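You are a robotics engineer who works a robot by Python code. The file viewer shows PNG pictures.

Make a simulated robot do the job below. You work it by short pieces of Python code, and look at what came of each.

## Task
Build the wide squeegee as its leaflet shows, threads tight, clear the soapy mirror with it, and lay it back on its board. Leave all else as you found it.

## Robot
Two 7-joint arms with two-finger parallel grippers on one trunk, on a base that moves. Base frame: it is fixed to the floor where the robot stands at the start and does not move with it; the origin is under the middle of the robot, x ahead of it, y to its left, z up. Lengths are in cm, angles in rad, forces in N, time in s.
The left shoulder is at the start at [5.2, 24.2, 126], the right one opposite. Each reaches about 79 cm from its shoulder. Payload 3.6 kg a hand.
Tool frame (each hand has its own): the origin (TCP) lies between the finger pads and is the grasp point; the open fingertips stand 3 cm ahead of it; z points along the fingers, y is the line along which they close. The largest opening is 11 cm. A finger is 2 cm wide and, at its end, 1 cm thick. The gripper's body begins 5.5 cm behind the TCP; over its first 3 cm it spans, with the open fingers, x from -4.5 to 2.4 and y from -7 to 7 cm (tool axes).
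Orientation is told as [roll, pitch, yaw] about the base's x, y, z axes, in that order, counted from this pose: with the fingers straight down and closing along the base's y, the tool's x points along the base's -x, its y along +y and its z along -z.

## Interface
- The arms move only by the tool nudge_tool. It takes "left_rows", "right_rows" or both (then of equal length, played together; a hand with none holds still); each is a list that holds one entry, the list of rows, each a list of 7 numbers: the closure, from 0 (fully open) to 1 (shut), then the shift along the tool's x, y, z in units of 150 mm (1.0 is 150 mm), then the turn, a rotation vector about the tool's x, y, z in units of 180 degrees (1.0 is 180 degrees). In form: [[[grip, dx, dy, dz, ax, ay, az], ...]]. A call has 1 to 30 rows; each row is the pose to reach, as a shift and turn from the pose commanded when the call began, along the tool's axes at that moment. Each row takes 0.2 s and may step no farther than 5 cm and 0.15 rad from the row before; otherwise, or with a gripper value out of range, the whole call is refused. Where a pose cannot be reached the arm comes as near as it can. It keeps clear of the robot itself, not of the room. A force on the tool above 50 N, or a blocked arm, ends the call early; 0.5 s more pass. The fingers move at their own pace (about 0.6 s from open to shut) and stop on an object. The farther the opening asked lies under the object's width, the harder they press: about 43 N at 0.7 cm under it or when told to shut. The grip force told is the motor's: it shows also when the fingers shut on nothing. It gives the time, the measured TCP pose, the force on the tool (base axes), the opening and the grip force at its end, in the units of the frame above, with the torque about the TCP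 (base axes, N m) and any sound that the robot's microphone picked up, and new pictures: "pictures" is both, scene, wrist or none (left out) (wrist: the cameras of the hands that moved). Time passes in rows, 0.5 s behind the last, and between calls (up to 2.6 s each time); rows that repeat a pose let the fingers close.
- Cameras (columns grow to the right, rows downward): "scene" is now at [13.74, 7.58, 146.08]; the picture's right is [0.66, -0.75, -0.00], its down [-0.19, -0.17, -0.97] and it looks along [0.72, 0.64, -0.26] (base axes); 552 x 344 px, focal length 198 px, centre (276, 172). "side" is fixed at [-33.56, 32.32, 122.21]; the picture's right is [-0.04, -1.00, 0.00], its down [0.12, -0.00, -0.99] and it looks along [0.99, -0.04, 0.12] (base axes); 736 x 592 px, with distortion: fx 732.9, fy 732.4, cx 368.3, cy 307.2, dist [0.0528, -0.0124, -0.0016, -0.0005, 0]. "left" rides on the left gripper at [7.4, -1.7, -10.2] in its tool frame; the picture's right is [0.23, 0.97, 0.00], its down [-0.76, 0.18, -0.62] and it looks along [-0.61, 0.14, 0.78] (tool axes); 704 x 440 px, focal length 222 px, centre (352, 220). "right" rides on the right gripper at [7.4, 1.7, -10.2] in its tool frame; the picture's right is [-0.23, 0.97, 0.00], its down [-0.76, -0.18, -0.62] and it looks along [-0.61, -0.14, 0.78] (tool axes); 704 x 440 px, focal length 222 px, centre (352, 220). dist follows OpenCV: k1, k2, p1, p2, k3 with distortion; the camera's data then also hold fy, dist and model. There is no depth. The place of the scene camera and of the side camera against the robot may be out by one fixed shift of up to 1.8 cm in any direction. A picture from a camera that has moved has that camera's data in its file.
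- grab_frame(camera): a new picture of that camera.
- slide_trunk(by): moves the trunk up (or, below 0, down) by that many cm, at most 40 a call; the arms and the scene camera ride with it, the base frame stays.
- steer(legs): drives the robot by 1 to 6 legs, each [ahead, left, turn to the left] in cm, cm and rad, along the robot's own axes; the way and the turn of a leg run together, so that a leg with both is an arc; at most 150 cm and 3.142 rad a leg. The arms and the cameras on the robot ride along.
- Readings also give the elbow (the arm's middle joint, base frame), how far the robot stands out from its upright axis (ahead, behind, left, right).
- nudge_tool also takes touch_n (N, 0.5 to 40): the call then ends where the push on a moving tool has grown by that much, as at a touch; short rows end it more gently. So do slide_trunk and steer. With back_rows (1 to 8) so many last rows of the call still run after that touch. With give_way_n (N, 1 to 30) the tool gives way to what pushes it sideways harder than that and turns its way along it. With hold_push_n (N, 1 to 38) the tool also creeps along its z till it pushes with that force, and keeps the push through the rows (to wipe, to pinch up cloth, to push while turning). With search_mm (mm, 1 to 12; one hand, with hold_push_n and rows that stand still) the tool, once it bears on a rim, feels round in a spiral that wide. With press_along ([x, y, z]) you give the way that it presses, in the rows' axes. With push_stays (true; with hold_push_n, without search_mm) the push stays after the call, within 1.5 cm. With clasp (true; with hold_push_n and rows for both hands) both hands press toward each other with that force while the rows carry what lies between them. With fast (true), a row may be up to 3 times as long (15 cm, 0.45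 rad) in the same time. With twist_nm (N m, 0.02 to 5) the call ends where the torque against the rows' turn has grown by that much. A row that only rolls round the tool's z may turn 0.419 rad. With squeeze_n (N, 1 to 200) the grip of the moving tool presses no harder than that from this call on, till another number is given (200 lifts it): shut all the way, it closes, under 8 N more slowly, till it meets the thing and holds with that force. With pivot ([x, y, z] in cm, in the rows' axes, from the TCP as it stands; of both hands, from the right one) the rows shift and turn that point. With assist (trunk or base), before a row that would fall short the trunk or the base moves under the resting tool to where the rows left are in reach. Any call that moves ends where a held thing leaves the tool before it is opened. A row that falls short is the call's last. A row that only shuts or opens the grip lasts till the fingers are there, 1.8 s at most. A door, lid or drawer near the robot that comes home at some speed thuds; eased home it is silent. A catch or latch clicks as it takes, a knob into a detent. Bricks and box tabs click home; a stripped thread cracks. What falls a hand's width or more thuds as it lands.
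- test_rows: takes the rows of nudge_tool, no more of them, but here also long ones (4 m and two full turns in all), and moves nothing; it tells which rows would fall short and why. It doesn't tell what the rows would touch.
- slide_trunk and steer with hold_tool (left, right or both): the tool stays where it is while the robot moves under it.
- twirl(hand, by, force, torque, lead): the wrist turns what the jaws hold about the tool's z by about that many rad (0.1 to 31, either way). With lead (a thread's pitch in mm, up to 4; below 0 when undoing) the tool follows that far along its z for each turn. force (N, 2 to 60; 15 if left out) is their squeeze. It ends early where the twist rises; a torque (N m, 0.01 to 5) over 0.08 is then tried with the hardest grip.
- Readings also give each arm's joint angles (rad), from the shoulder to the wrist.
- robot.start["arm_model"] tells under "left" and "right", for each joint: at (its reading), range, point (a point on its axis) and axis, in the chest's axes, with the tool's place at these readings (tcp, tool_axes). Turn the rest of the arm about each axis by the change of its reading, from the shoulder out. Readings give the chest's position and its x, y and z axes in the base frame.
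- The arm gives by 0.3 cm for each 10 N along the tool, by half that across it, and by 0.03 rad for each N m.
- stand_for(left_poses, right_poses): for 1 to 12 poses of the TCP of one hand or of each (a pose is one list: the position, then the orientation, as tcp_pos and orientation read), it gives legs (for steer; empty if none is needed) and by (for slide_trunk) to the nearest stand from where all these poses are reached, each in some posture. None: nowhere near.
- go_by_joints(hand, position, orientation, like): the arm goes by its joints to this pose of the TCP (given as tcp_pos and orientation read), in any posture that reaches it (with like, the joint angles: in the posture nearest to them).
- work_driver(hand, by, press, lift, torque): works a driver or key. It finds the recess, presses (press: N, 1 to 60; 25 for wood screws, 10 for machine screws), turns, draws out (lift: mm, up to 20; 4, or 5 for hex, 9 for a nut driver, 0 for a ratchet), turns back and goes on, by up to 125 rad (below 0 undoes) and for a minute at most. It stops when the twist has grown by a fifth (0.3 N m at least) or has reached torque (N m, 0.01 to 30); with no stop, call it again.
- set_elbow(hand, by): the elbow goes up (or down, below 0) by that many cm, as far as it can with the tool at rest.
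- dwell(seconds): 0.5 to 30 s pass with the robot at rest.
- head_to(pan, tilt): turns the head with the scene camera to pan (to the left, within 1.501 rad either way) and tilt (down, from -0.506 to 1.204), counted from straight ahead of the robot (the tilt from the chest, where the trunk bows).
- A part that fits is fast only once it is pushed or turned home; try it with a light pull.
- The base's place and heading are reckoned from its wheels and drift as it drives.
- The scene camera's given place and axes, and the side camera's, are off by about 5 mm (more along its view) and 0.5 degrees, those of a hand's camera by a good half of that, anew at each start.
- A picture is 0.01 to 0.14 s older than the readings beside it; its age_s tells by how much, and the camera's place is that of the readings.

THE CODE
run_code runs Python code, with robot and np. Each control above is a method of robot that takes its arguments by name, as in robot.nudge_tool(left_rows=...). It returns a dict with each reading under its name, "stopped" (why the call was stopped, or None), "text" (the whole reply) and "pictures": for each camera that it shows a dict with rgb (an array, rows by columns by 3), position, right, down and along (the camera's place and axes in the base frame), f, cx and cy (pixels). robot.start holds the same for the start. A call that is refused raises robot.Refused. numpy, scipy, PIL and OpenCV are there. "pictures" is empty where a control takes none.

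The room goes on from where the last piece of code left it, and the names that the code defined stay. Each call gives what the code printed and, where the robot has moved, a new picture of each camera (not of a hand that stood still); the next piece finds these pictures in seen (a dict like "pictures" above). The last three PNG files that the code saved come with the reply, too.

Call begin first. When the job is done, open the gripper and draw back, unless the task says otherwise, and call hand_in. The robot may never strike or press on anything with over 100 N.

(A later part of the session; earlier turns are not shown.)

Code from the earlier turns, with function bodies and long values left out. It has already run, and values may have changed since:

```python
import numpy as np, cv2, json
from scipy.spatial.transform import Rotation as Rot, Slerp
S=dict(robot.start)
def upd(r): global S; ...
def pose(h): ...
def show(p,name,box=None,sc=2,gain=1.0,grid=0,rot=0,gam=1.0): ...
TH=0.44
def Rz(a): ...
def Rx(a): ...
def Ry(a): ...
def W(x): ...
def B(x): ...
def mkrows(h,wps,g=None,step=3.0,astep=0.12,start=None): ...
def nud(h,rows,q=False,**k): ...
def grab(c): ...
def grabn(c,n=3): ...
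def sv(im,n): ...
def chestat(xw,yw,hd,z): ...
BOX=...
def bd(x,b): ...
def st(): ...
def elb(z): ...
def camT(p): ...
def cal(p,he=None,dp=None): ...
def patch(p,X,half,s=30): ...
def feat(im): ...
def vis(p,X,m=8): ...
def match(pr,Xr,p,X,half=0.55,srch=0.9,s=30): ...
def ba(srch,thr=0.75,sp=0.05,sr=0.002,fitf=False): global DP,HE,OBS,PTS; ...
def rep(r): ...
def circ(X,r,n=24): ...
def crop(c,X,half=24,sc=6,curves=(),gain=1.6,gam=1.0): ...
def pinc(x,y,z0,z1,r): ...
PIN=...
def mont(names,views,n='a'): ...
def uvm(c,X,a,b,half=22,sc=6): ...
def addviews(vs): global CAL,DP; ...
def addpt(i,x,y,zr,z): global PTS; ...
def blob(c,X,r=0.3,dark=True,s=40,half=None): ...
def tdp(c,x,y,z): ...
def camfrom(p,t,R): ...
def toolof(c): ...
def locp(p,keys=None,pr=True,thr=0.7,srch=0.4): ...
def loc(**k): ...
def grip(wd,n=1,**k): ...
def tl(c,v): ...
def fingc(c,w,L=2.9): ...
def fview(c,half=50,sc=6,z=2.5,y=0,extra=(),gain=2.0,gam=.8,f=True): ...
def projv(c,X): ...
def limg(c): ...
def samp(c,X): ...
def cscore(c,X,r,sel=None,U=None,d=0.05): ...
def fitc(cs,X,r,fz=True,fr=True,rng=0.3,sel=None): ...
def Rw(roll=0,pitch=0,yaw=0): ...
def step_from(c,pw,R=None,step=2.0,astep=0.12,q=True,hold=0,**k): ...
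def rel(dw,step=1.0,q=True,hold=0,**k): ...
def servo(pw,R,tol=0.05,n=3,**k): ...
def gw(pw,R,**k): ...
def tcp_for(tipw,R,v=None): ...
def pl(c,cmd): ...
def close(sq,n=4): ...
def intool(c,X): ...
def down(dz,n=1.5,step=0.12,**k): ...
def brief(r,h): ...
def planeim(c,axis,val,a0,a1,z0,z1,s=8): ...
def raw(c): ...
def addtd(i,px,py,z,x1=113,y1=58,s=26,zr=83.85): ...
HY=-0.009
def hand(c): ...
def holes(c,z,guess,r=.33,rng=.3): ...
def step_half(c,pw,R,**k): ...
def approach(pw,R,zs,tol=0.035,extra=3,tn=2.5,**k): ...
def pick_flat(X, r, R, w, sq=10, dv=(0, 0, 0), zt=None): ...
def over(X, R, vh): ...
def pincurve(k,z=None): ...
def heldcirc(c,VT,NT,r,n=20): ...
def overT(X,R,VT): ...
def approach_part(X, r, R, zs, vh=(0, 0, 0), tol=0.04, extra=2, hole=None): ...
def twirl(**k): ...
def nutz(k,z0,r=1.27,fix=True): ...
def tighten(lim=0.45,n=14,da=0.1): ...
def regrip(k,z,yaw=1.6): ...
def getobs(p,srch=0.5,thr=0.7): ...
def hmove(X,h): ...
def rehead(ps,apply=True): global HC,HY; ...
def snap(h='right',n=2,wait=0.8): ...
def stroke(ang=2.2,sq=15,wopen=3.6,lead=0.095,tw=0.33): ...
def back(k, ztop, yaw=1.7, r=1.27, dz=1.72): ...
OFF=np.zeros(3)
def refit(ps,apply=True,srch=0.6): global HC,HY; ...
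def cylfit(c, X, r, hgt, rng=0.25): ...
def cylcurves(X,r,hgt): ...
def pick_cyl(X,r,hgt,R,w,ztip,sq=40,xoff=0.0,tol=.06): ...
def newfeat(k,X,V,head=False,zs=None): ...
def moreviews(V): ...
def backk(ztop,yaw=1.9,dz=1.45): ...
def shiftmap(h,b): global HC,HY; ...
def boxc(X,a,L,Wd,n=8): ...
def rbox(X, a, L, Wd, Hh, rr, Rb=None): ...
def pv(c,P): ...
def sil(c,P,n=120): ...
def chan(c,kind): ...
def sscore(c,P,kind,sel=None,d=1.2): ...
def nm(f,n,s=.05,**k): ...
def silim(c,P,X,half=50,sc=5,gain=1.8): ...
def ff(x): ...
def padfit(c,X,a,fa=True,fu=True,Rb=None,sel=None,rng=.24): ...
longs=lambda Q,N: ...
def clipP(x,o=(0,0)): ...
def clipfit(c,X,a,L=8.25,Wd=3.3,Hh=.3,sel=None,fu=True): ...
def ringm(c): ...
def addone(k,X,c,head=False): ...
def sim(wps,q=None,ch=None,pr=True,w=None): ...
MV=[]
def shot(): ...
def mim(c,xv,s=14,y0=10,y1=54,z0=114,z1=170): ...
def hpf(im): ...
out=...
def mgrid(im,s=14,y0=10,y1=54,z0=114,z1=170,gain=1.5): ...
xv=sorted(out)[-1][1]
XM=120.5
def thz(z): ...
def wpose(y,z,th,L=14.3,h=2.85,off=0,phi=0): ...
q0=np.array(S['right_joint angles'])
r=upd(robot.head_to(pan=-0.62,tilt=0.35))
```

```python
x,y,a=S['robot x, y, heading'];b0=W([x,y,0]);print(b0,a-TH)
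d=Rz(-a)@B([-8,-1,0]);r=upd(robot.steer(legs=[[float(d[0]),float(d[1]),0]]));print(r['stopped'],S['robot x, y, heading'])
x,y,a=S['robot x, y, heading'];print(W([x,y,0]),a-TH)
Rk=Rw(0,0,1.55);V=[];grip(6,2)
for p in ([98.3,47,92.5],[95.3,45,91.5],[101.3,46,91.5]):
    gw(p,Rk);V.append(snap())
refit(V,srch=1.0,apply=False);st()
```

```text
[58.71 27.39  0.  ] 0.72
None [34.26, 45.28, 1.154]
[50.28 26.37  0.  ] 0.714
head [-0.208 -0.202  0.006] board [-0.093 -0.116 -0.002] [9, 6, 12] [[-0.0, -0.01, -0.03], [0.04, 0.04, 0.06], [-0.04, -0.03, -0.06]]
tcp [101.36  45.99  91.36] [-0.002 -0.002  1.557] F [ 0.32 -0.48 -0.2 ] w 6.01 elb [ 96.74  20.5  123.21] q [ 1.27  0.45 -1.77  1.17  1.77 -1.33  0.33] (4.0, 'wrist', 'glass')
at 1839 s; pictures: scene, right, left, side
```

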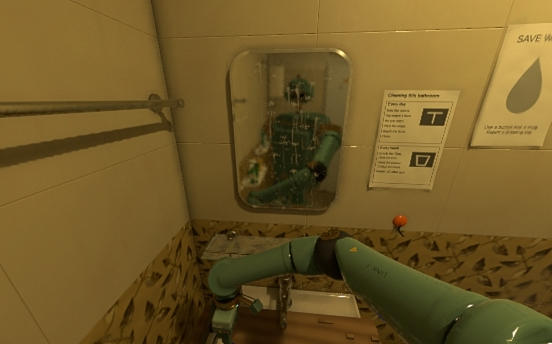

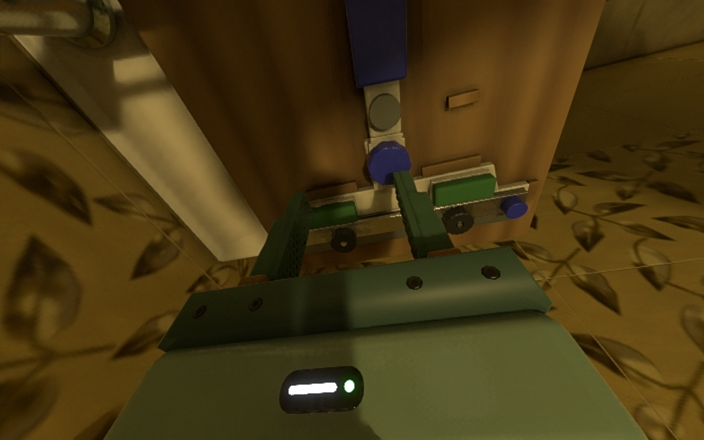

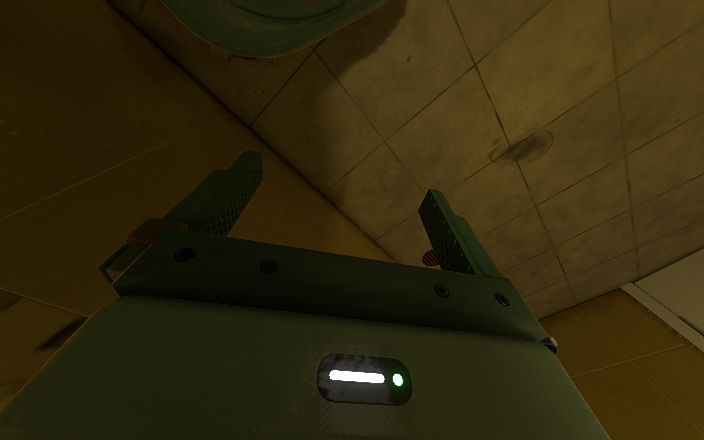

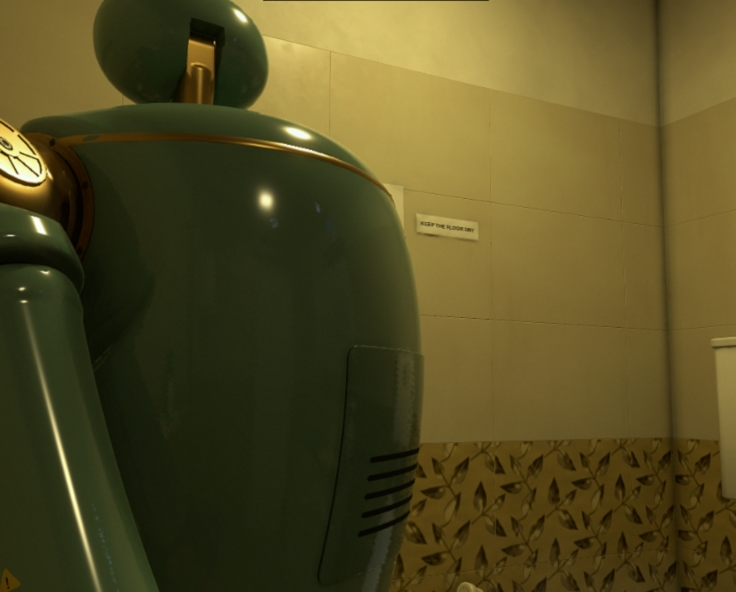

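```python
refit(V,srch=1.0);refit(V);V=[locp(p) for p in V];moreviews(V)
XM=120.4;YM=31.3
bt=fitc(V,PIN['h1'][:2]+[85.55],1.09,rng=.18);print(bt,PIN['h1'],PIN['h2'],HY)
P1=np.array(PIN['h1'][:2]);P2=np.array(PIN['h2'][:2]);ha=np.arctan2(*(P1-P2)[::-1]);uh=np.array([np.cos(ha),np.sin(ha)])
gp=bt[0][:2]+0.5*uh;Rg=Rw(0,0,ha);grip(4.0,3)
gw([gp[0],gp[1],91],Rg)
c=approach(gp,Rg,[88.5,87.2,86.4],tol=.06,extra=1)
r=down(.8,2.5,step=.1,q=False);rel([0,0,.1],step=.1)
r0=upd(robot.dwell(seconds=1));F0,Mo0=W(r0['right_mean force']),np.array(r0['right_moment'])
close(200,5);cg=loc();print(cg['F'])
sv(cg['rgb'],'a')
```

```text
head [-0.208 -0.202  0.006] board [-0.093 -0.116 -0.002] [9, 6, 12] [[-0.0, -0.01, -0.03], [0.04, 0.04, 0.06], [-0.04, -0.03, -0.06]]
head [-0.032 -0.018  0.001] board [-0.018 -0.016 -0.   ] [10, 6, 11] [[0.0, -0.01, -0.02], [0.04, 0.04, 0.05], [-0.04, -0.03, -0.06]]
loc [98.45 47.11 92.57] [-0.001 -0.001  1.548] read [98.43 47.08 92.54] n 9 / 10 med 0.35
loc [95.24 45.   91.65] [ 0.001 -0.001  1.549] read [95.2  45.02 91.63] n 5 / 6 med 0.35
loc [101.35  45.96  91.33] [-0.003 -0.001  1.556] read [101.36  45.99  91.36] n 8 / 11 med 0.5
views added 8
views added 5
views added 6
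(array([97.982, 42.056, 85.784]), np.float64(1.070473857185294)) [98.02447753124235, 42.08780254156278, 84.7, 85.25, 0.21] [97.18692927634909, 30.19171020328946, 84.7, 85.25, 0.21] -0.013980758172987186
 z 88.59 err [-0.108  0.166] [-0.     0.001  0.003] n 3 F [-0.63  0.07  0.8 ]
 z 87.21 err [0.04  0.068] [ 0.002 -0.008  0.001] n 3 F [-0.74 -0.87  0.2 ]
 z 86.51 err [ 0.113 -0.051] [0.001 0.003 0.001] n 1 F [ 0.04  0.31 -0.5 ]
 z 86.44 err [ 0.052 -0.025] [0.002 0.002 0.002] n 3 F [-0.58 -0.06  0.4 ]
right W [98.14 42.64 85.92] ori [-0.002 -0.001  1.499] F [-0.2 -0.9  1. ] M [-0.03  0.06 -0.02] w 4.0 elb [ 96.  18. 121.] ["stopped in row 6 (right hand): the force on the tool changed by as much as was asked; the commanded pose now lies on the row's line, as far along as the tool got"]
closed w 2.31 ff 43.2 F [-0.21 -0.68  0.9 ] None
loc [98.06 42.69 85.97] [-0.003  0.002  1.504] read [98.04 42.7  85.96] n 2 / 2 med 0.05
[ 0.06 -0.8   1.4 ]
at 1856 s; pictures: scene, right, side, a.png
```

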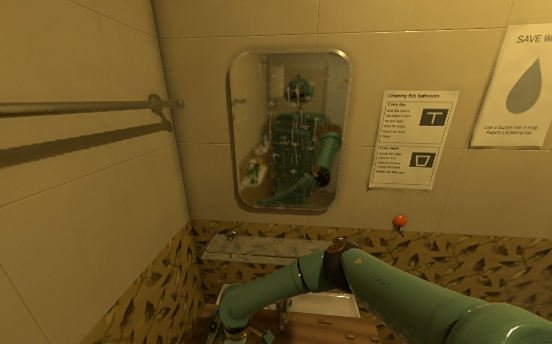

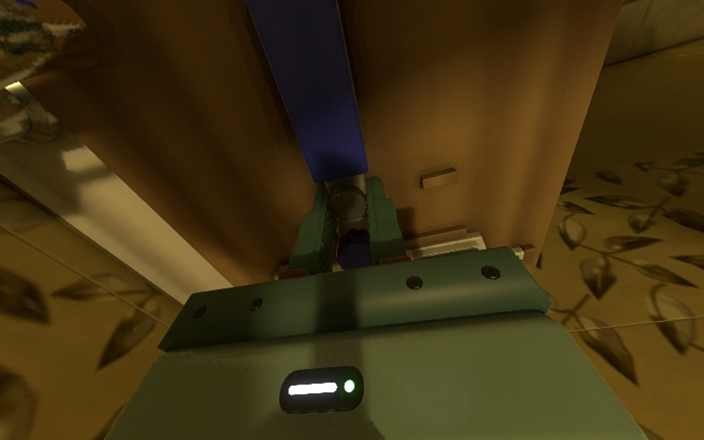

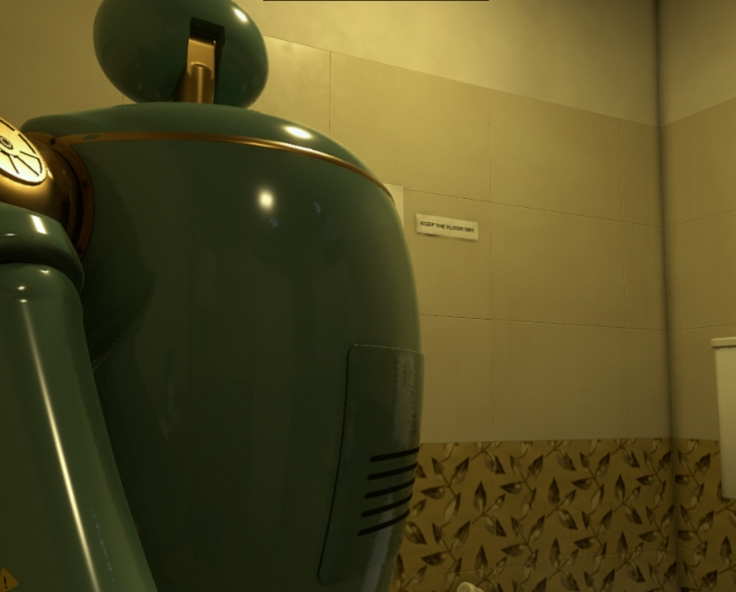

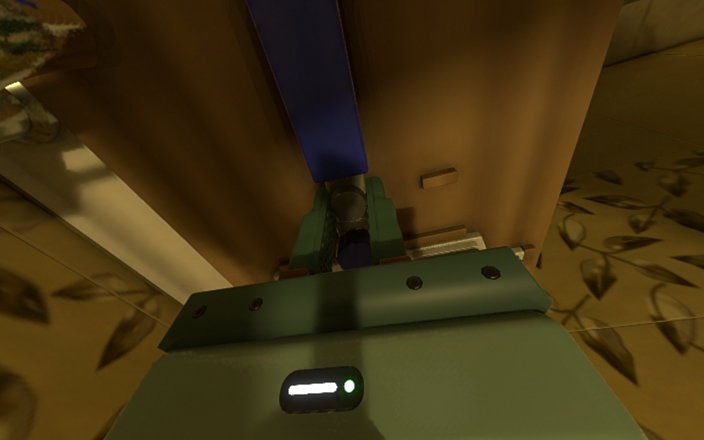

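```python
hl=(np.array(PIN['pn'][:2])+np.array(PIN['pf'][:2]))/2;uH=np.array([-np.sin(HY),np.cos(HY)])
L0=np.r_[hl+3.45*uH,83.2];LT=intool(cg,L0);Rv=Rw(0,0,HY+np.pi/2);DR=Rv.T@cg['Rw'];print(L0,LT,Rot.from_matrix(DR).as_rotvec())
HOME=(cg['tw'].copy(),cg['Rw'].copy())
def meanFM(t=2,n=4):
    F=[];M=[]
    for i in range(n):
        r=upd(robot.dwell(seconds=max(.5,t/n)));F.append(W(r['right_mean force']));M.append(Rz(-TH)@np.array(r['right_moment']))
    return np.mean(F,0).round(2),np.mean(M,0).round(3)
r=rel([0,0,1.5],step=.15,touch_n=10,q=False);print(meanFM())
c1=shot()
def slipim(cs): return np.hstack([np.clip(c['rgb'][:290,230:545]*2.2,0,255).astype('u1') for c in cs])
sv(cv2.resize(slipim([cg,c1]),None,fx=2,fy=2,interpolation=cv2.INTER_CUBIC),'a')
```

```text
[98.472 56.261 83.2  ] [-13.578   0.496   2.749] [0.003 0.002 0.053]
right W [98.06 42.75 87.58] ori [-0.001  0.004  1.505] F [ 1.38  0.35 -3.4 ] M [-0.15 -0.02  0.  ] w 2.31 elb [ 97.  18. 122.] []
(array([ 0.07, -0.12, -3.  ]), array([-0.162, -0.009, -0.005]))
at 1861 s; pictures: scene, right, side, a.png
```

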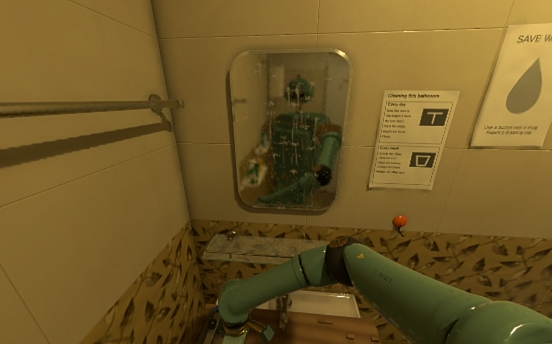

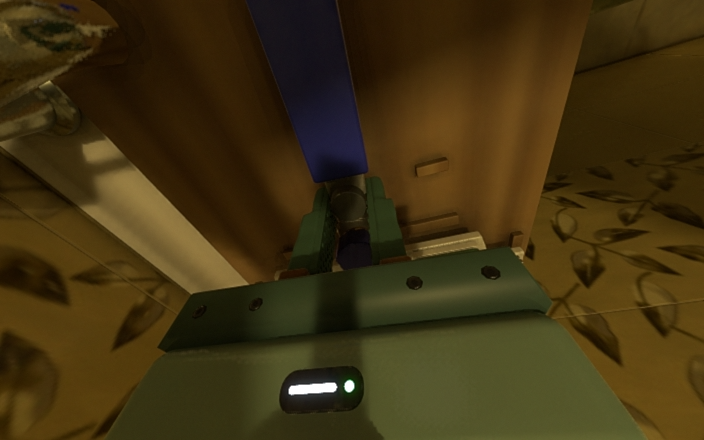

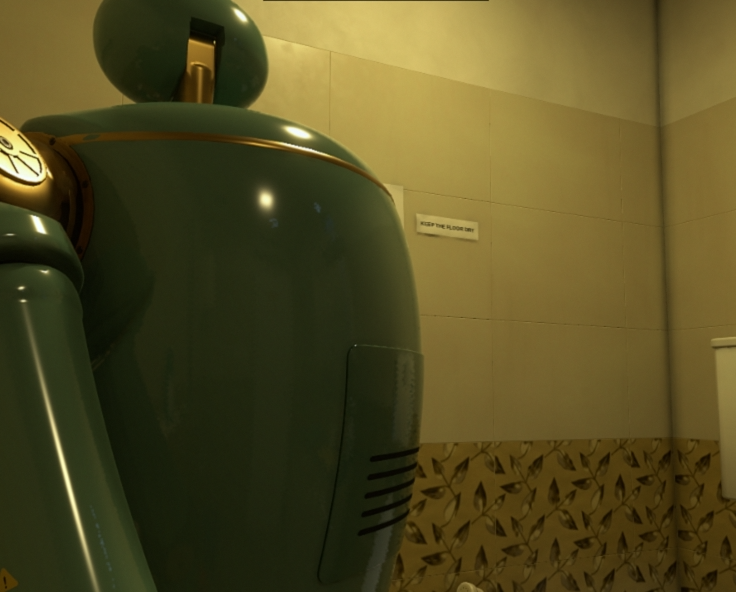

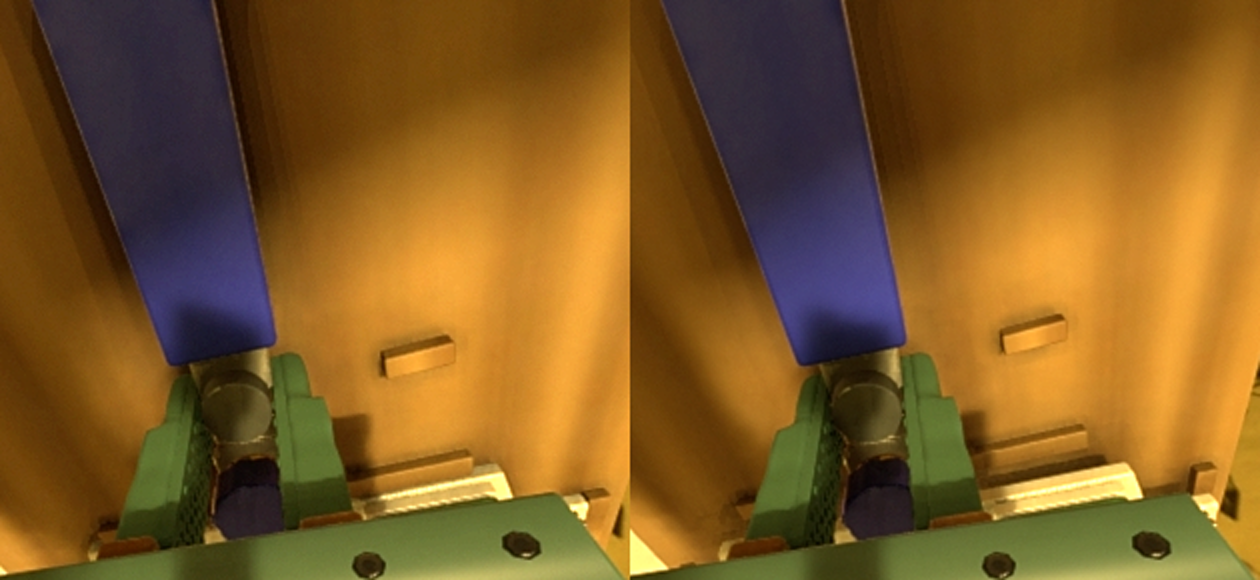

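```python
BOX['wallF']=([120.4,-100,116],[140,100,250]);BOX['board']=([84,2,70],[112.5,60,83.1])
def inT(X): return intool(cg,np.array(X,float))
wH=np.array([np.cos(HY),np.sin(HY),0]);uH3=np.r_[uH,0];uh3=np.r_[uh,0]
SQ=[inT(L0+s*wH*t-uH3*b+[0,0,z]) for s in(-1,1) for t in(4,8,12.2) for b,z in((0,0),(4.6,0),(3.4,2.8))]+[inT(np.r_[gp,83.15]-uh3*t+[0,0,z]) for t in np.arange(-6,16.1,1.) for z in(0,2.3)]
SQ=np.array(SQ)
def clearS(p,R,skip=()): return min((round(float(bd(np.array(p)+R@v,b)),1),k) for v in SQ for k,b in BOX.items() if k not in skip)
def simS(wps,skip=()):
    p0,Rs=pose('right');p0=Rz(-TH)@p0;Rs=Rz(-TH)@Rs
    for p,R in wps:
        p=np.array(p,float);rv=Rot.from_matrix(Rs.T@R).as_rotvec();n=8
        print('  squeegee',np.round(p,1),min(clearS(p0+(p-p0)*i/n,Rs@Rot.from_rotvec(rv*i/n).as_matrix(),skip) for i in range(1,n+1)));p0,Rs=p,R
YAWM=0.0
def lip(y,z,th=None,off=0,yaw=None,roll=0):
    th=thz(z) if th is None else th;yaw=YAWM if yaw is None else yaw
    R=Rz(yaw)@Rx(roll)@Rw(0,-(np.pi/2-th),0)@DR
    return np.array([XM-off,y,z])-R@LT,R
Rg=cg['Rw']
wps=[([95.5,41.5,92],Rg),([93,39,104],Rg),([93,38,119],Rg),([95,36,123],Rw(0,-.3,.6)),lip(33,143,.75,off=7),lip(35,160,.65,off=4)]
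o=sim(wps,w=2.4);simS(wps)
print(robot.test_rows(right_rows=[mkrows('right',[(B(p),Rz(TH)@R) for p,R in wps],step=1000,astep=10)])['text'])
```

```text
[95.5 41.5 92. ] clr (7.7, 'fing', 'board') err 0.00 mg 0.71 [ 1.3   0.59 -1.86  1.57  1.64 -1.32  0.66] elb [ 98.  16. 124.]
[ 93  39 104] clr (8.1, 'body', 'glass') err 0.00 mg 0.57 [ 1.56  0.75 -1.86  1.94  1.85 -1.53  0.89] elb [100.  12. 132.]
[ 93  38 119] clr (11.4, 'body', 'glass') err 0.00 mg 0.48 [ 1.93  0.81 -1.81  2.03  2.31 -1.77  0.95] elb [100.  10. 140.]
[ 95  36 123] clr (15.1, 'upper', 'wallF') err 0.00 mg 0.28 [ 2.14  0.93 -1.91  2.23  2.08 -1.68  1.9 ] elb [ 98.   5. 143.]
[102.1  33.2 135. ] clr (17.0, 'fing', 'wallF') err 0.00 mg 0.33 [ 2.54  0.8  -2.13  2.19  2.07 -2.03  2.64] elb [ 94.   5. 152.]
[106.   35.2 150.9] clr (13.2, 'fing', 'wallF') err 0.00 mg 0.32 [ 2.65  0.67 -2.01  1.72  2.19 -2.16  2.3 ] elb [ 91.   7. 156.]
  squeegee [95.5 41.5 92. ] (2.2, 'board')
  squeegee [ 93.  39. 104.] (4.8, 'glass')
  squeegee [ 93.  38. 119.] (4.4, 'glass')
  squeegee [ 95.  36. 123.] (6.9, 'wallF')
  squeegee [102.1  33.2 135. ] (5.7, 'wallF')
  squeegee [106.   35.2 150.9] (4.0, 'wallF')
every row is in reach
at 1861 s; pictures: scene, side
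```

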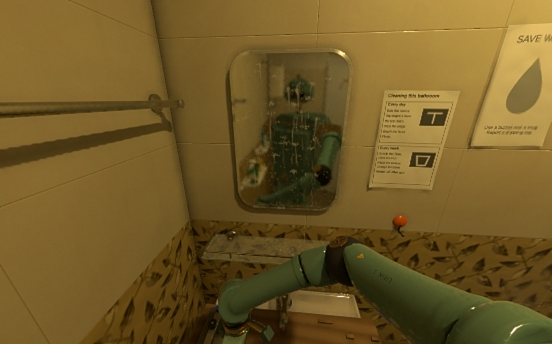

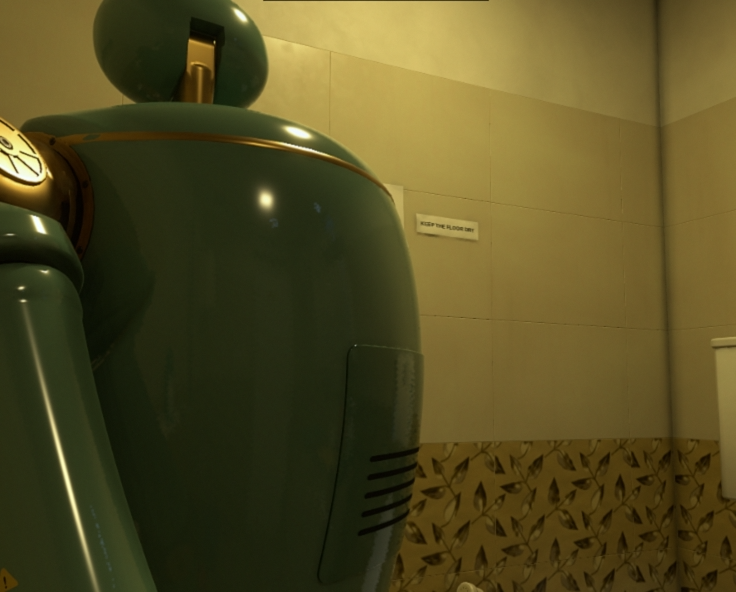

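```python
TRANSIT=wps
for p,R in wps:
    r=gw(p,R,step=2.0,astep=.09)
    if r['stopped']: break
st();print(meanFM())
r=upd(robot.head_to(pan=-0.66,tilt=0.2));s0=grabn('scene',3);c1=shot()
show(s0,'a',box=(150,0,430,300),sc=3.4,gain=1.5)
sv(cv2.resize(slipim([cg,c1]),None,fx=2,fy=2,interpolation=cv2.INTER_CUBIC),'b')
```

```text
tcp [105.88  35.12 150.6 ] [ 0.067 -0.922 -0.09 ] F [ 0.05 -0.13 -3.4 ] w 2.31 elb [ 91.18   7.08 155.55] q [ 2.66  0.66 -2.03  1.73  2.18 -2.14  2.3 ] (13.2, 'fing', 'wallF')
(array([-0.16, -0.11, -3.19]), array([0.009, 0.153, 0.002]))
at 1878 s; pictures: scene, right, side, a.png, b.png
```

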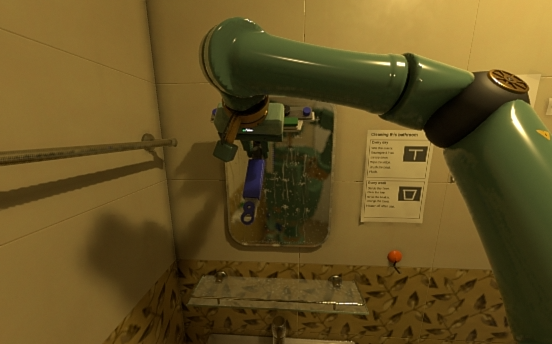

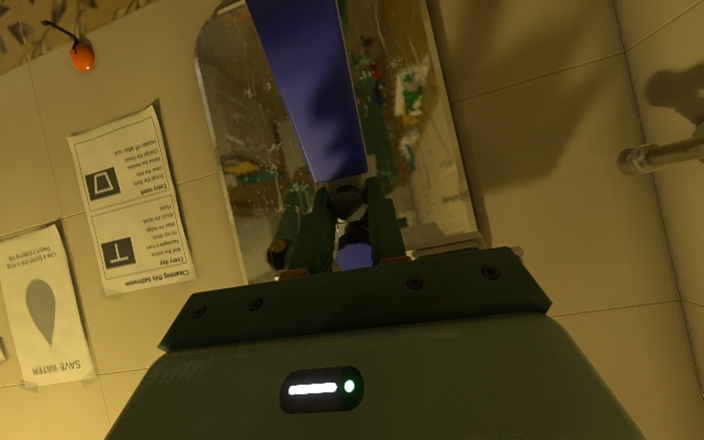

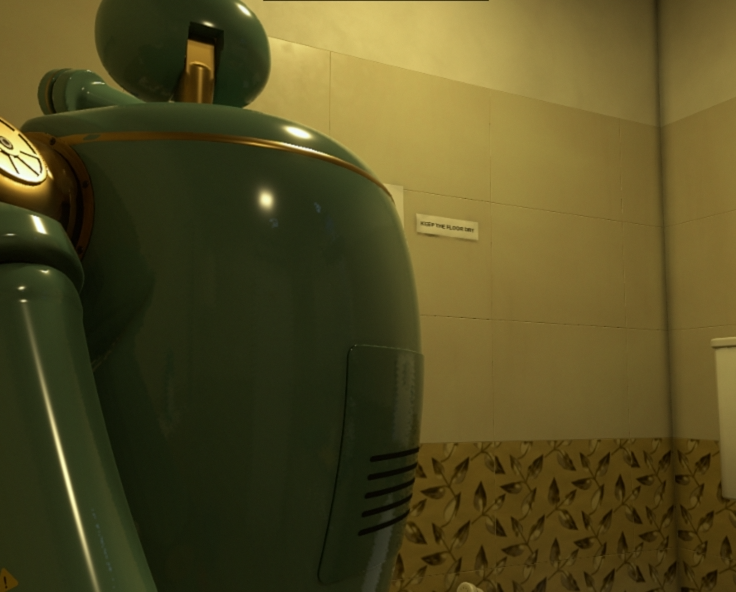

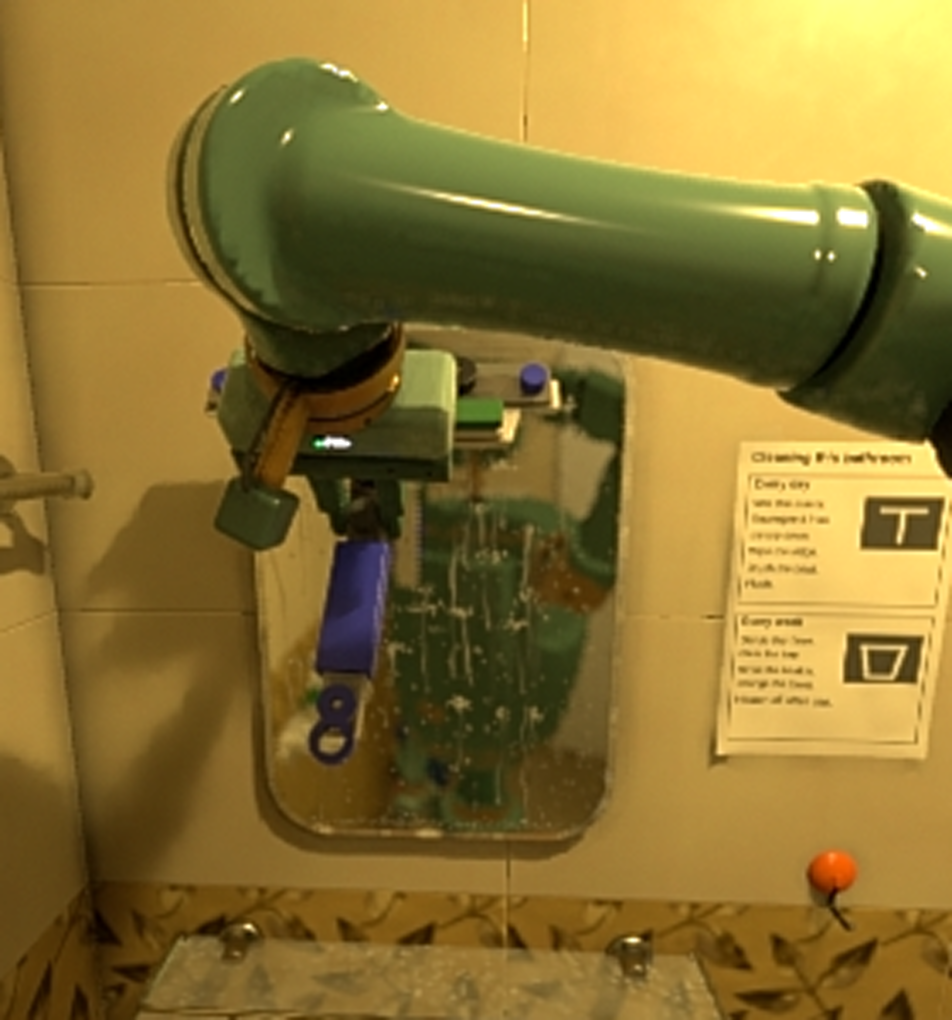

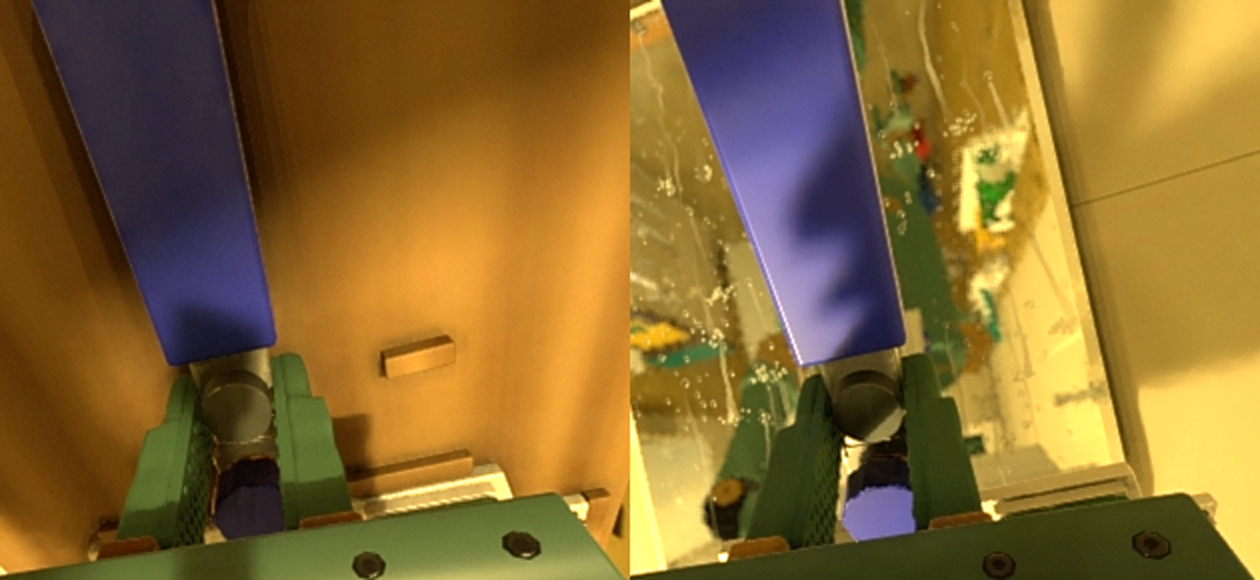

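```python
def lipnow():
    p,R=pose('right');p=Rz(-TH)@p;R=Rz(-TH)@R;wv=R@DR.T@np.array([0,1,0])
    return p+R@LT,p,R,wv
def report(tag='',t=1.5,n=3):
    F,M=meanFM(t,n);L,p,R,wv=lipnow();G=np.array([0,0,-3.1]);rc=R@CGT/100
    Fc=F-G;Mc=M-np.cross(rc,G);Ml=Mc-np.cross((L-p)/100,Fc)
    print(tag,'lip',L.round(2),'blade yaw %.4f roll %.4f'%(-wv[0],wv[2]),'Fc',Fc.round(1),'M',M.round(2),'M about lip',Ml.round(2),'cop y %.1f'%(100*Ml[2]/max(.3,-Fc[0])),'w',S['right_gripper_width']);return Fc,Ml,L
CGT=np.array([-5.3,0,2.0])
p,R=lip(35,162.6,.65,off=1.2);gw(p,R,step=1.5);gw(p,R);report('free')
r=rel([1.8,0,0],step=.1,touch_n=2,q=False);report('touch')
```

```text
free lip [119.02  35.34 162.7 ] blade yaw 0.0070 roll 0.0009 Fc [ 0.   0.1 -0.2] M [0.02 0.12 0.  ] M about lip [ 0.02 -0.04 -0.  ] cop y -1.1 w 2.31
right W [109.9   35.44 153.63] ori [ 0.069 -0.919 -0.084] F [-0.72  0.12 -2.2 ] M [-0.02  0.1  -0.07] w 2.31 elb [ 92.   8. 155.] ["stopped in row 16 (right hand): the force on the tool changed by as much as was asked; the commanded pose now lies on the row's line, as far along as the tool got"]
touch lip [120.32  35.25 162.77] blade yaw 0.0048 roll 0.0014 Fc [-0.1 -0.2 -0.2] M [-0.01  0.11 -0.02] M about lip [-0.03 -0.05 -0.  ] cop y -1.0 w 2.31
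at 1886 s; pictures: scene, right, side
```

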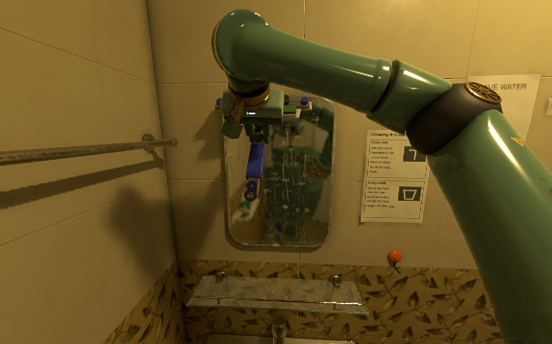

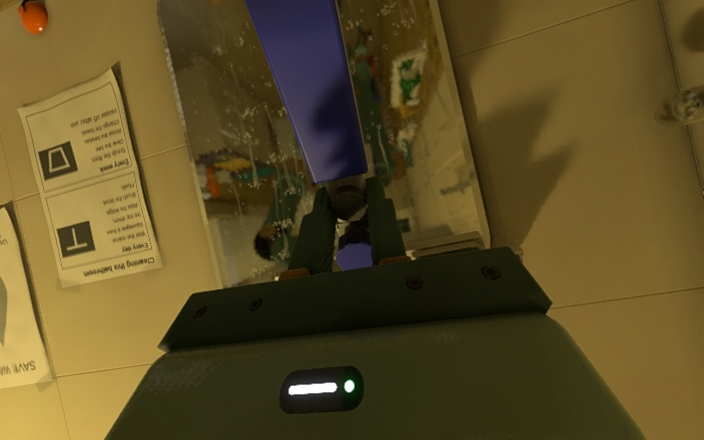

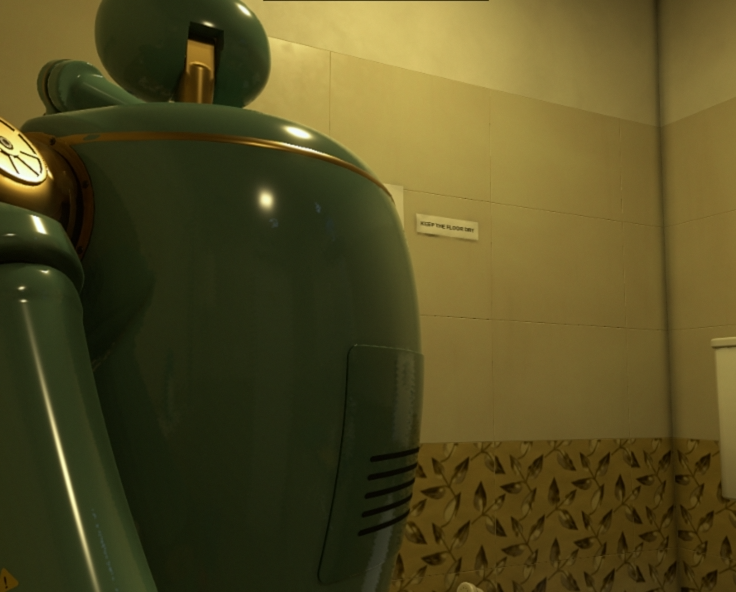

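```python
CGT=np.array([-5.0,0,1.0])
def pal(): return [float(v) for v in (Rz(-TH)@pose('right')[1]).T@[1,0,0]]
r=nud('right',[[1,0,0,0,0,0,0]]*8,hold_push_n=3.5,press_along=pal());report('press')
c1=shot();sv(cv2.resize(slipim([cg,c1]),None,fx=2,fy=2,interpolation=cv2.INTER_CUBIC),'b')
s0=grabn('scene',3);show(s0,'a',box=(190,70,370,260),sc=5,gain=1.5)
```

```text
right W [110.06  35.39 153.69] ori [ 0.07  -0.922 -0.092] F [-3.25  1.31 -3.6 ] M [ 0.03 -0.01 -0.24] w 2.31 elb [ 92.   8. 155.] []
press lip [120.44  35.13 162.87] blade yaw -0.0022 roll 0.0007 Fc [-2.6  0.2 -0.2] M [-0.02 -0.09 -0.25] M about lip [-0.01  0.01 -0.26] cop y -10.1 w 2.31
at 1891 s; pictures: scene, side, b.png, a.png
```

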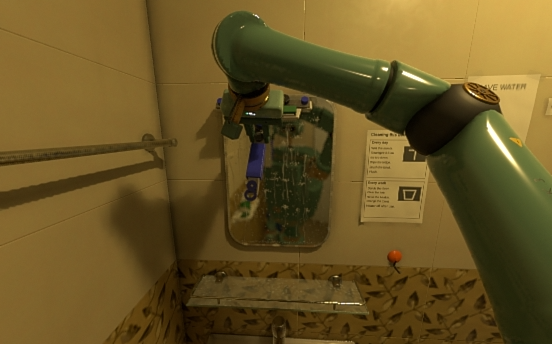

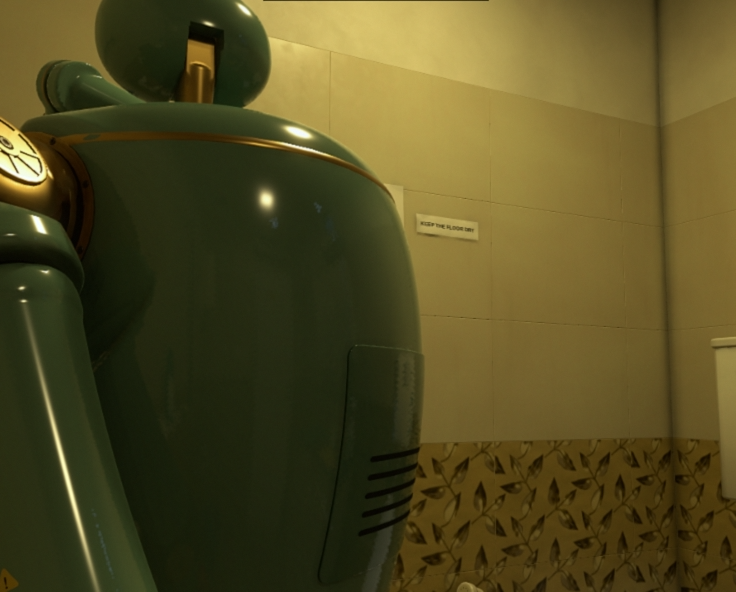

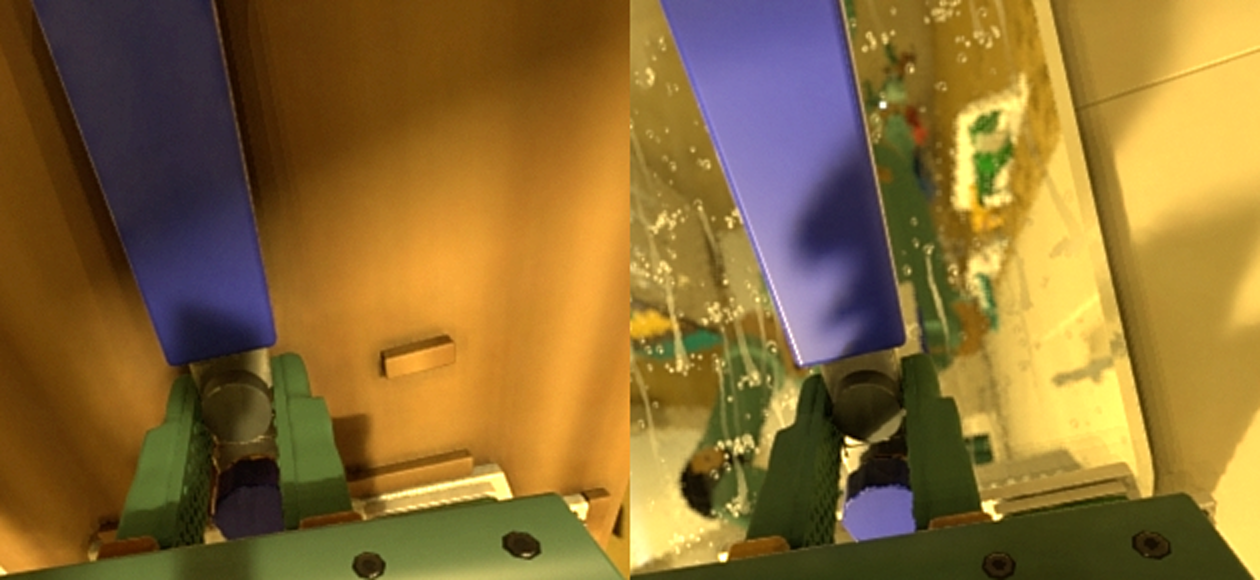

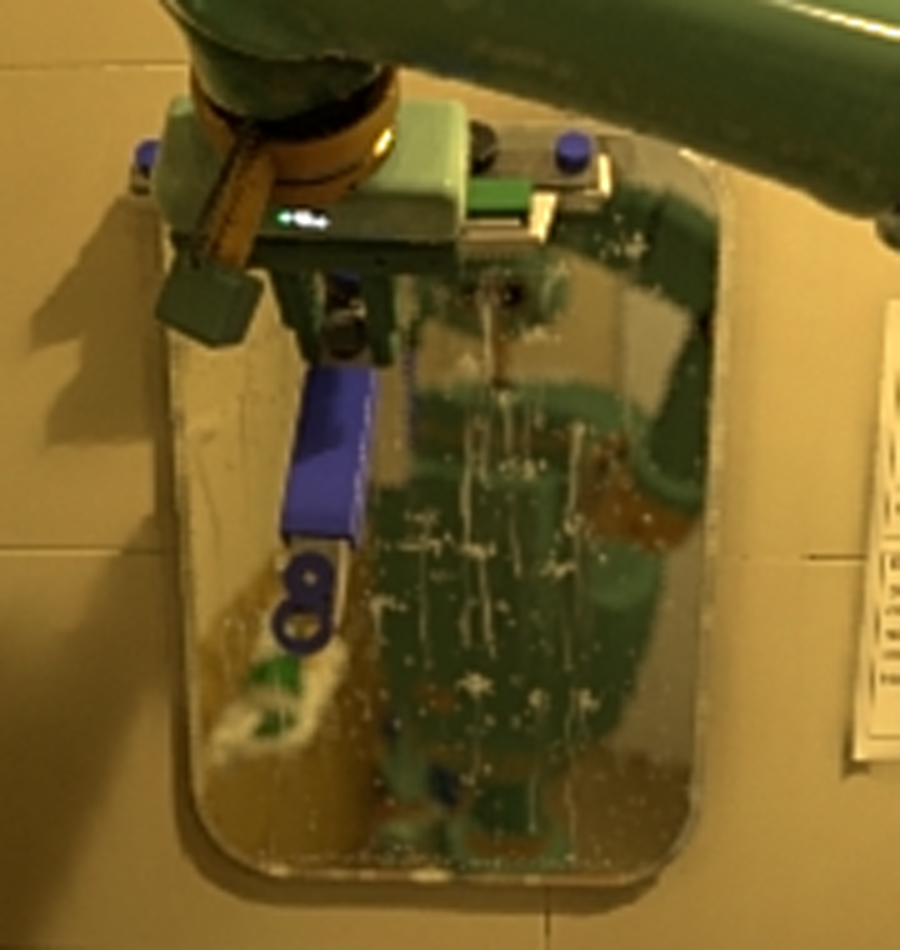

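```python
def lrows(poses,start=None):
    p0,Rs=pose('right') if start is None else start
    return [[1.0,*[float(v) for v in Rs.T@(B(p)-p0)/15],*[float(v) for v in Rot.from_matrix(Rs.T@Rz(TH)@R).as_rotvec()/np.pi]] for p,R in poses]
def swing(d,N=3.5):
    L,p,R,_=lipnow();R2=Rz(d)@R;rows=lrows([(L-R2@LT,R2)]*7)
    r=nud('right',rows,q=True,hold_push_n=N,press_along=pal());return report('swing %.3f'%d)
for i in range(4):
    Fc,Ml,L=swing(-.008)
    if Ml[2]/max(.3,-Fc[0])*100>-4: break
```

```text
swing -0.008 lip [120.48  35.16 162.87] blade yaw -0.0056 roll -0.0005 Fc [-4.2 -1.1 -1.7] M [ 0.06 -0.07 -0.13] M about lip [-0.05  0.02 -0.01] cop y -0.2 w 2.31
at 1894 s; pictures: scene, side
```

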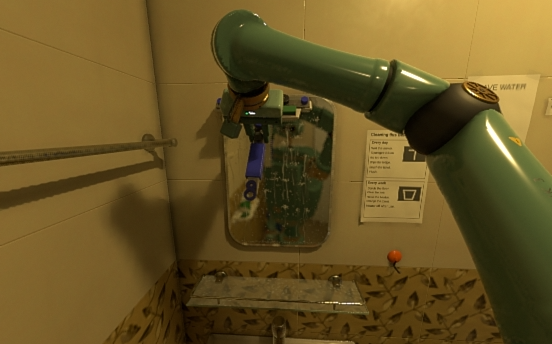

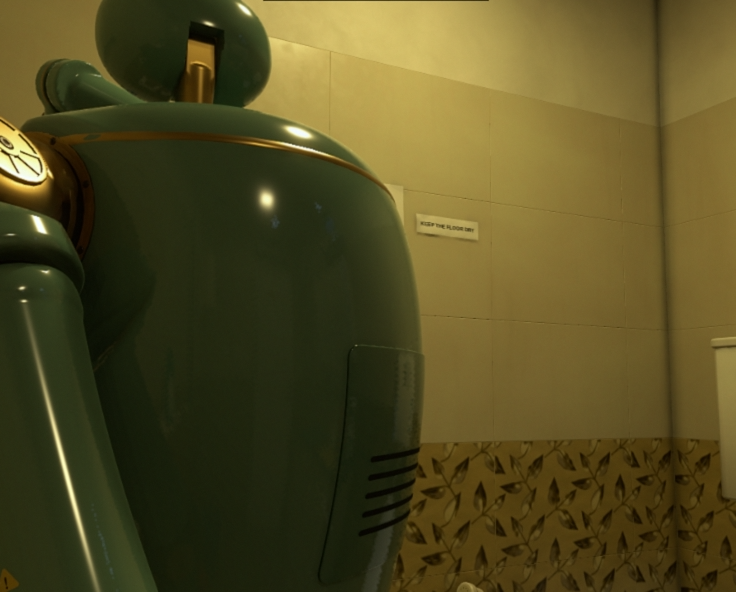

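```python
YAWM=-.006
def thof(R): 
    u=-(R@DR.T)[:,0];return float(np.arctan2(u[0],u[2]))
def draw(z1,N=4,v=.6,dyaw=0,dy=0,th1=None):
    L,p,R,_=lipnow();n=int(min(30,np.ceil(abs(L[2]-z1)/v)));t0=thof(R);P=[]
    for i in range(1,n+1):
        z=L[2]+(z1-L[2])*i/n;dth=(thz(z)-thz(L[2])) if th1 is None else (th1-t0)*i/n
        R2=Rz(dyaw*min(1,i/3))@Ry(dth)@R;P.append((np.array([L[0],L[1]+dy*i/n,z])-R2@LT,R2))
    r=nud('right',lrows(P),q=True,hold_push_n=N,press_along=pal())
    ex=[l for l in r['text'].split('\n') if 'reach' in l or 'heard' in l or 'slid' in l]
    if ex: print(ex)
    out=report('to %.1f th %.2f'%(z1,thof(lipnow()[2])),t=1,n=2);return out
Fc,Ml,L=draw(149)
c1=shot();sv(cv2.resize(slipim([cg,c1]),None,fx=2,fy=2,interpolation=cv2.INTER_CUBIC),'b')
s0=grabn('scene',3);show(s0,'a',box=(190,70,370,260),sc=5,gain=1.5)
```

```text
to 149.0 th 0.63 lip [120.73  35.17 149.2 ] blade yaw -0.0086 roll -0.0043 Fc [-3.5  0.   2.2] M [-0.12 -0.41 -0.23] M about lip [-0.12  0.02 -0.22] cop y -6.3 w 2.31
at 1901 s; pictures: scene, right, side, b.png, a.png
```

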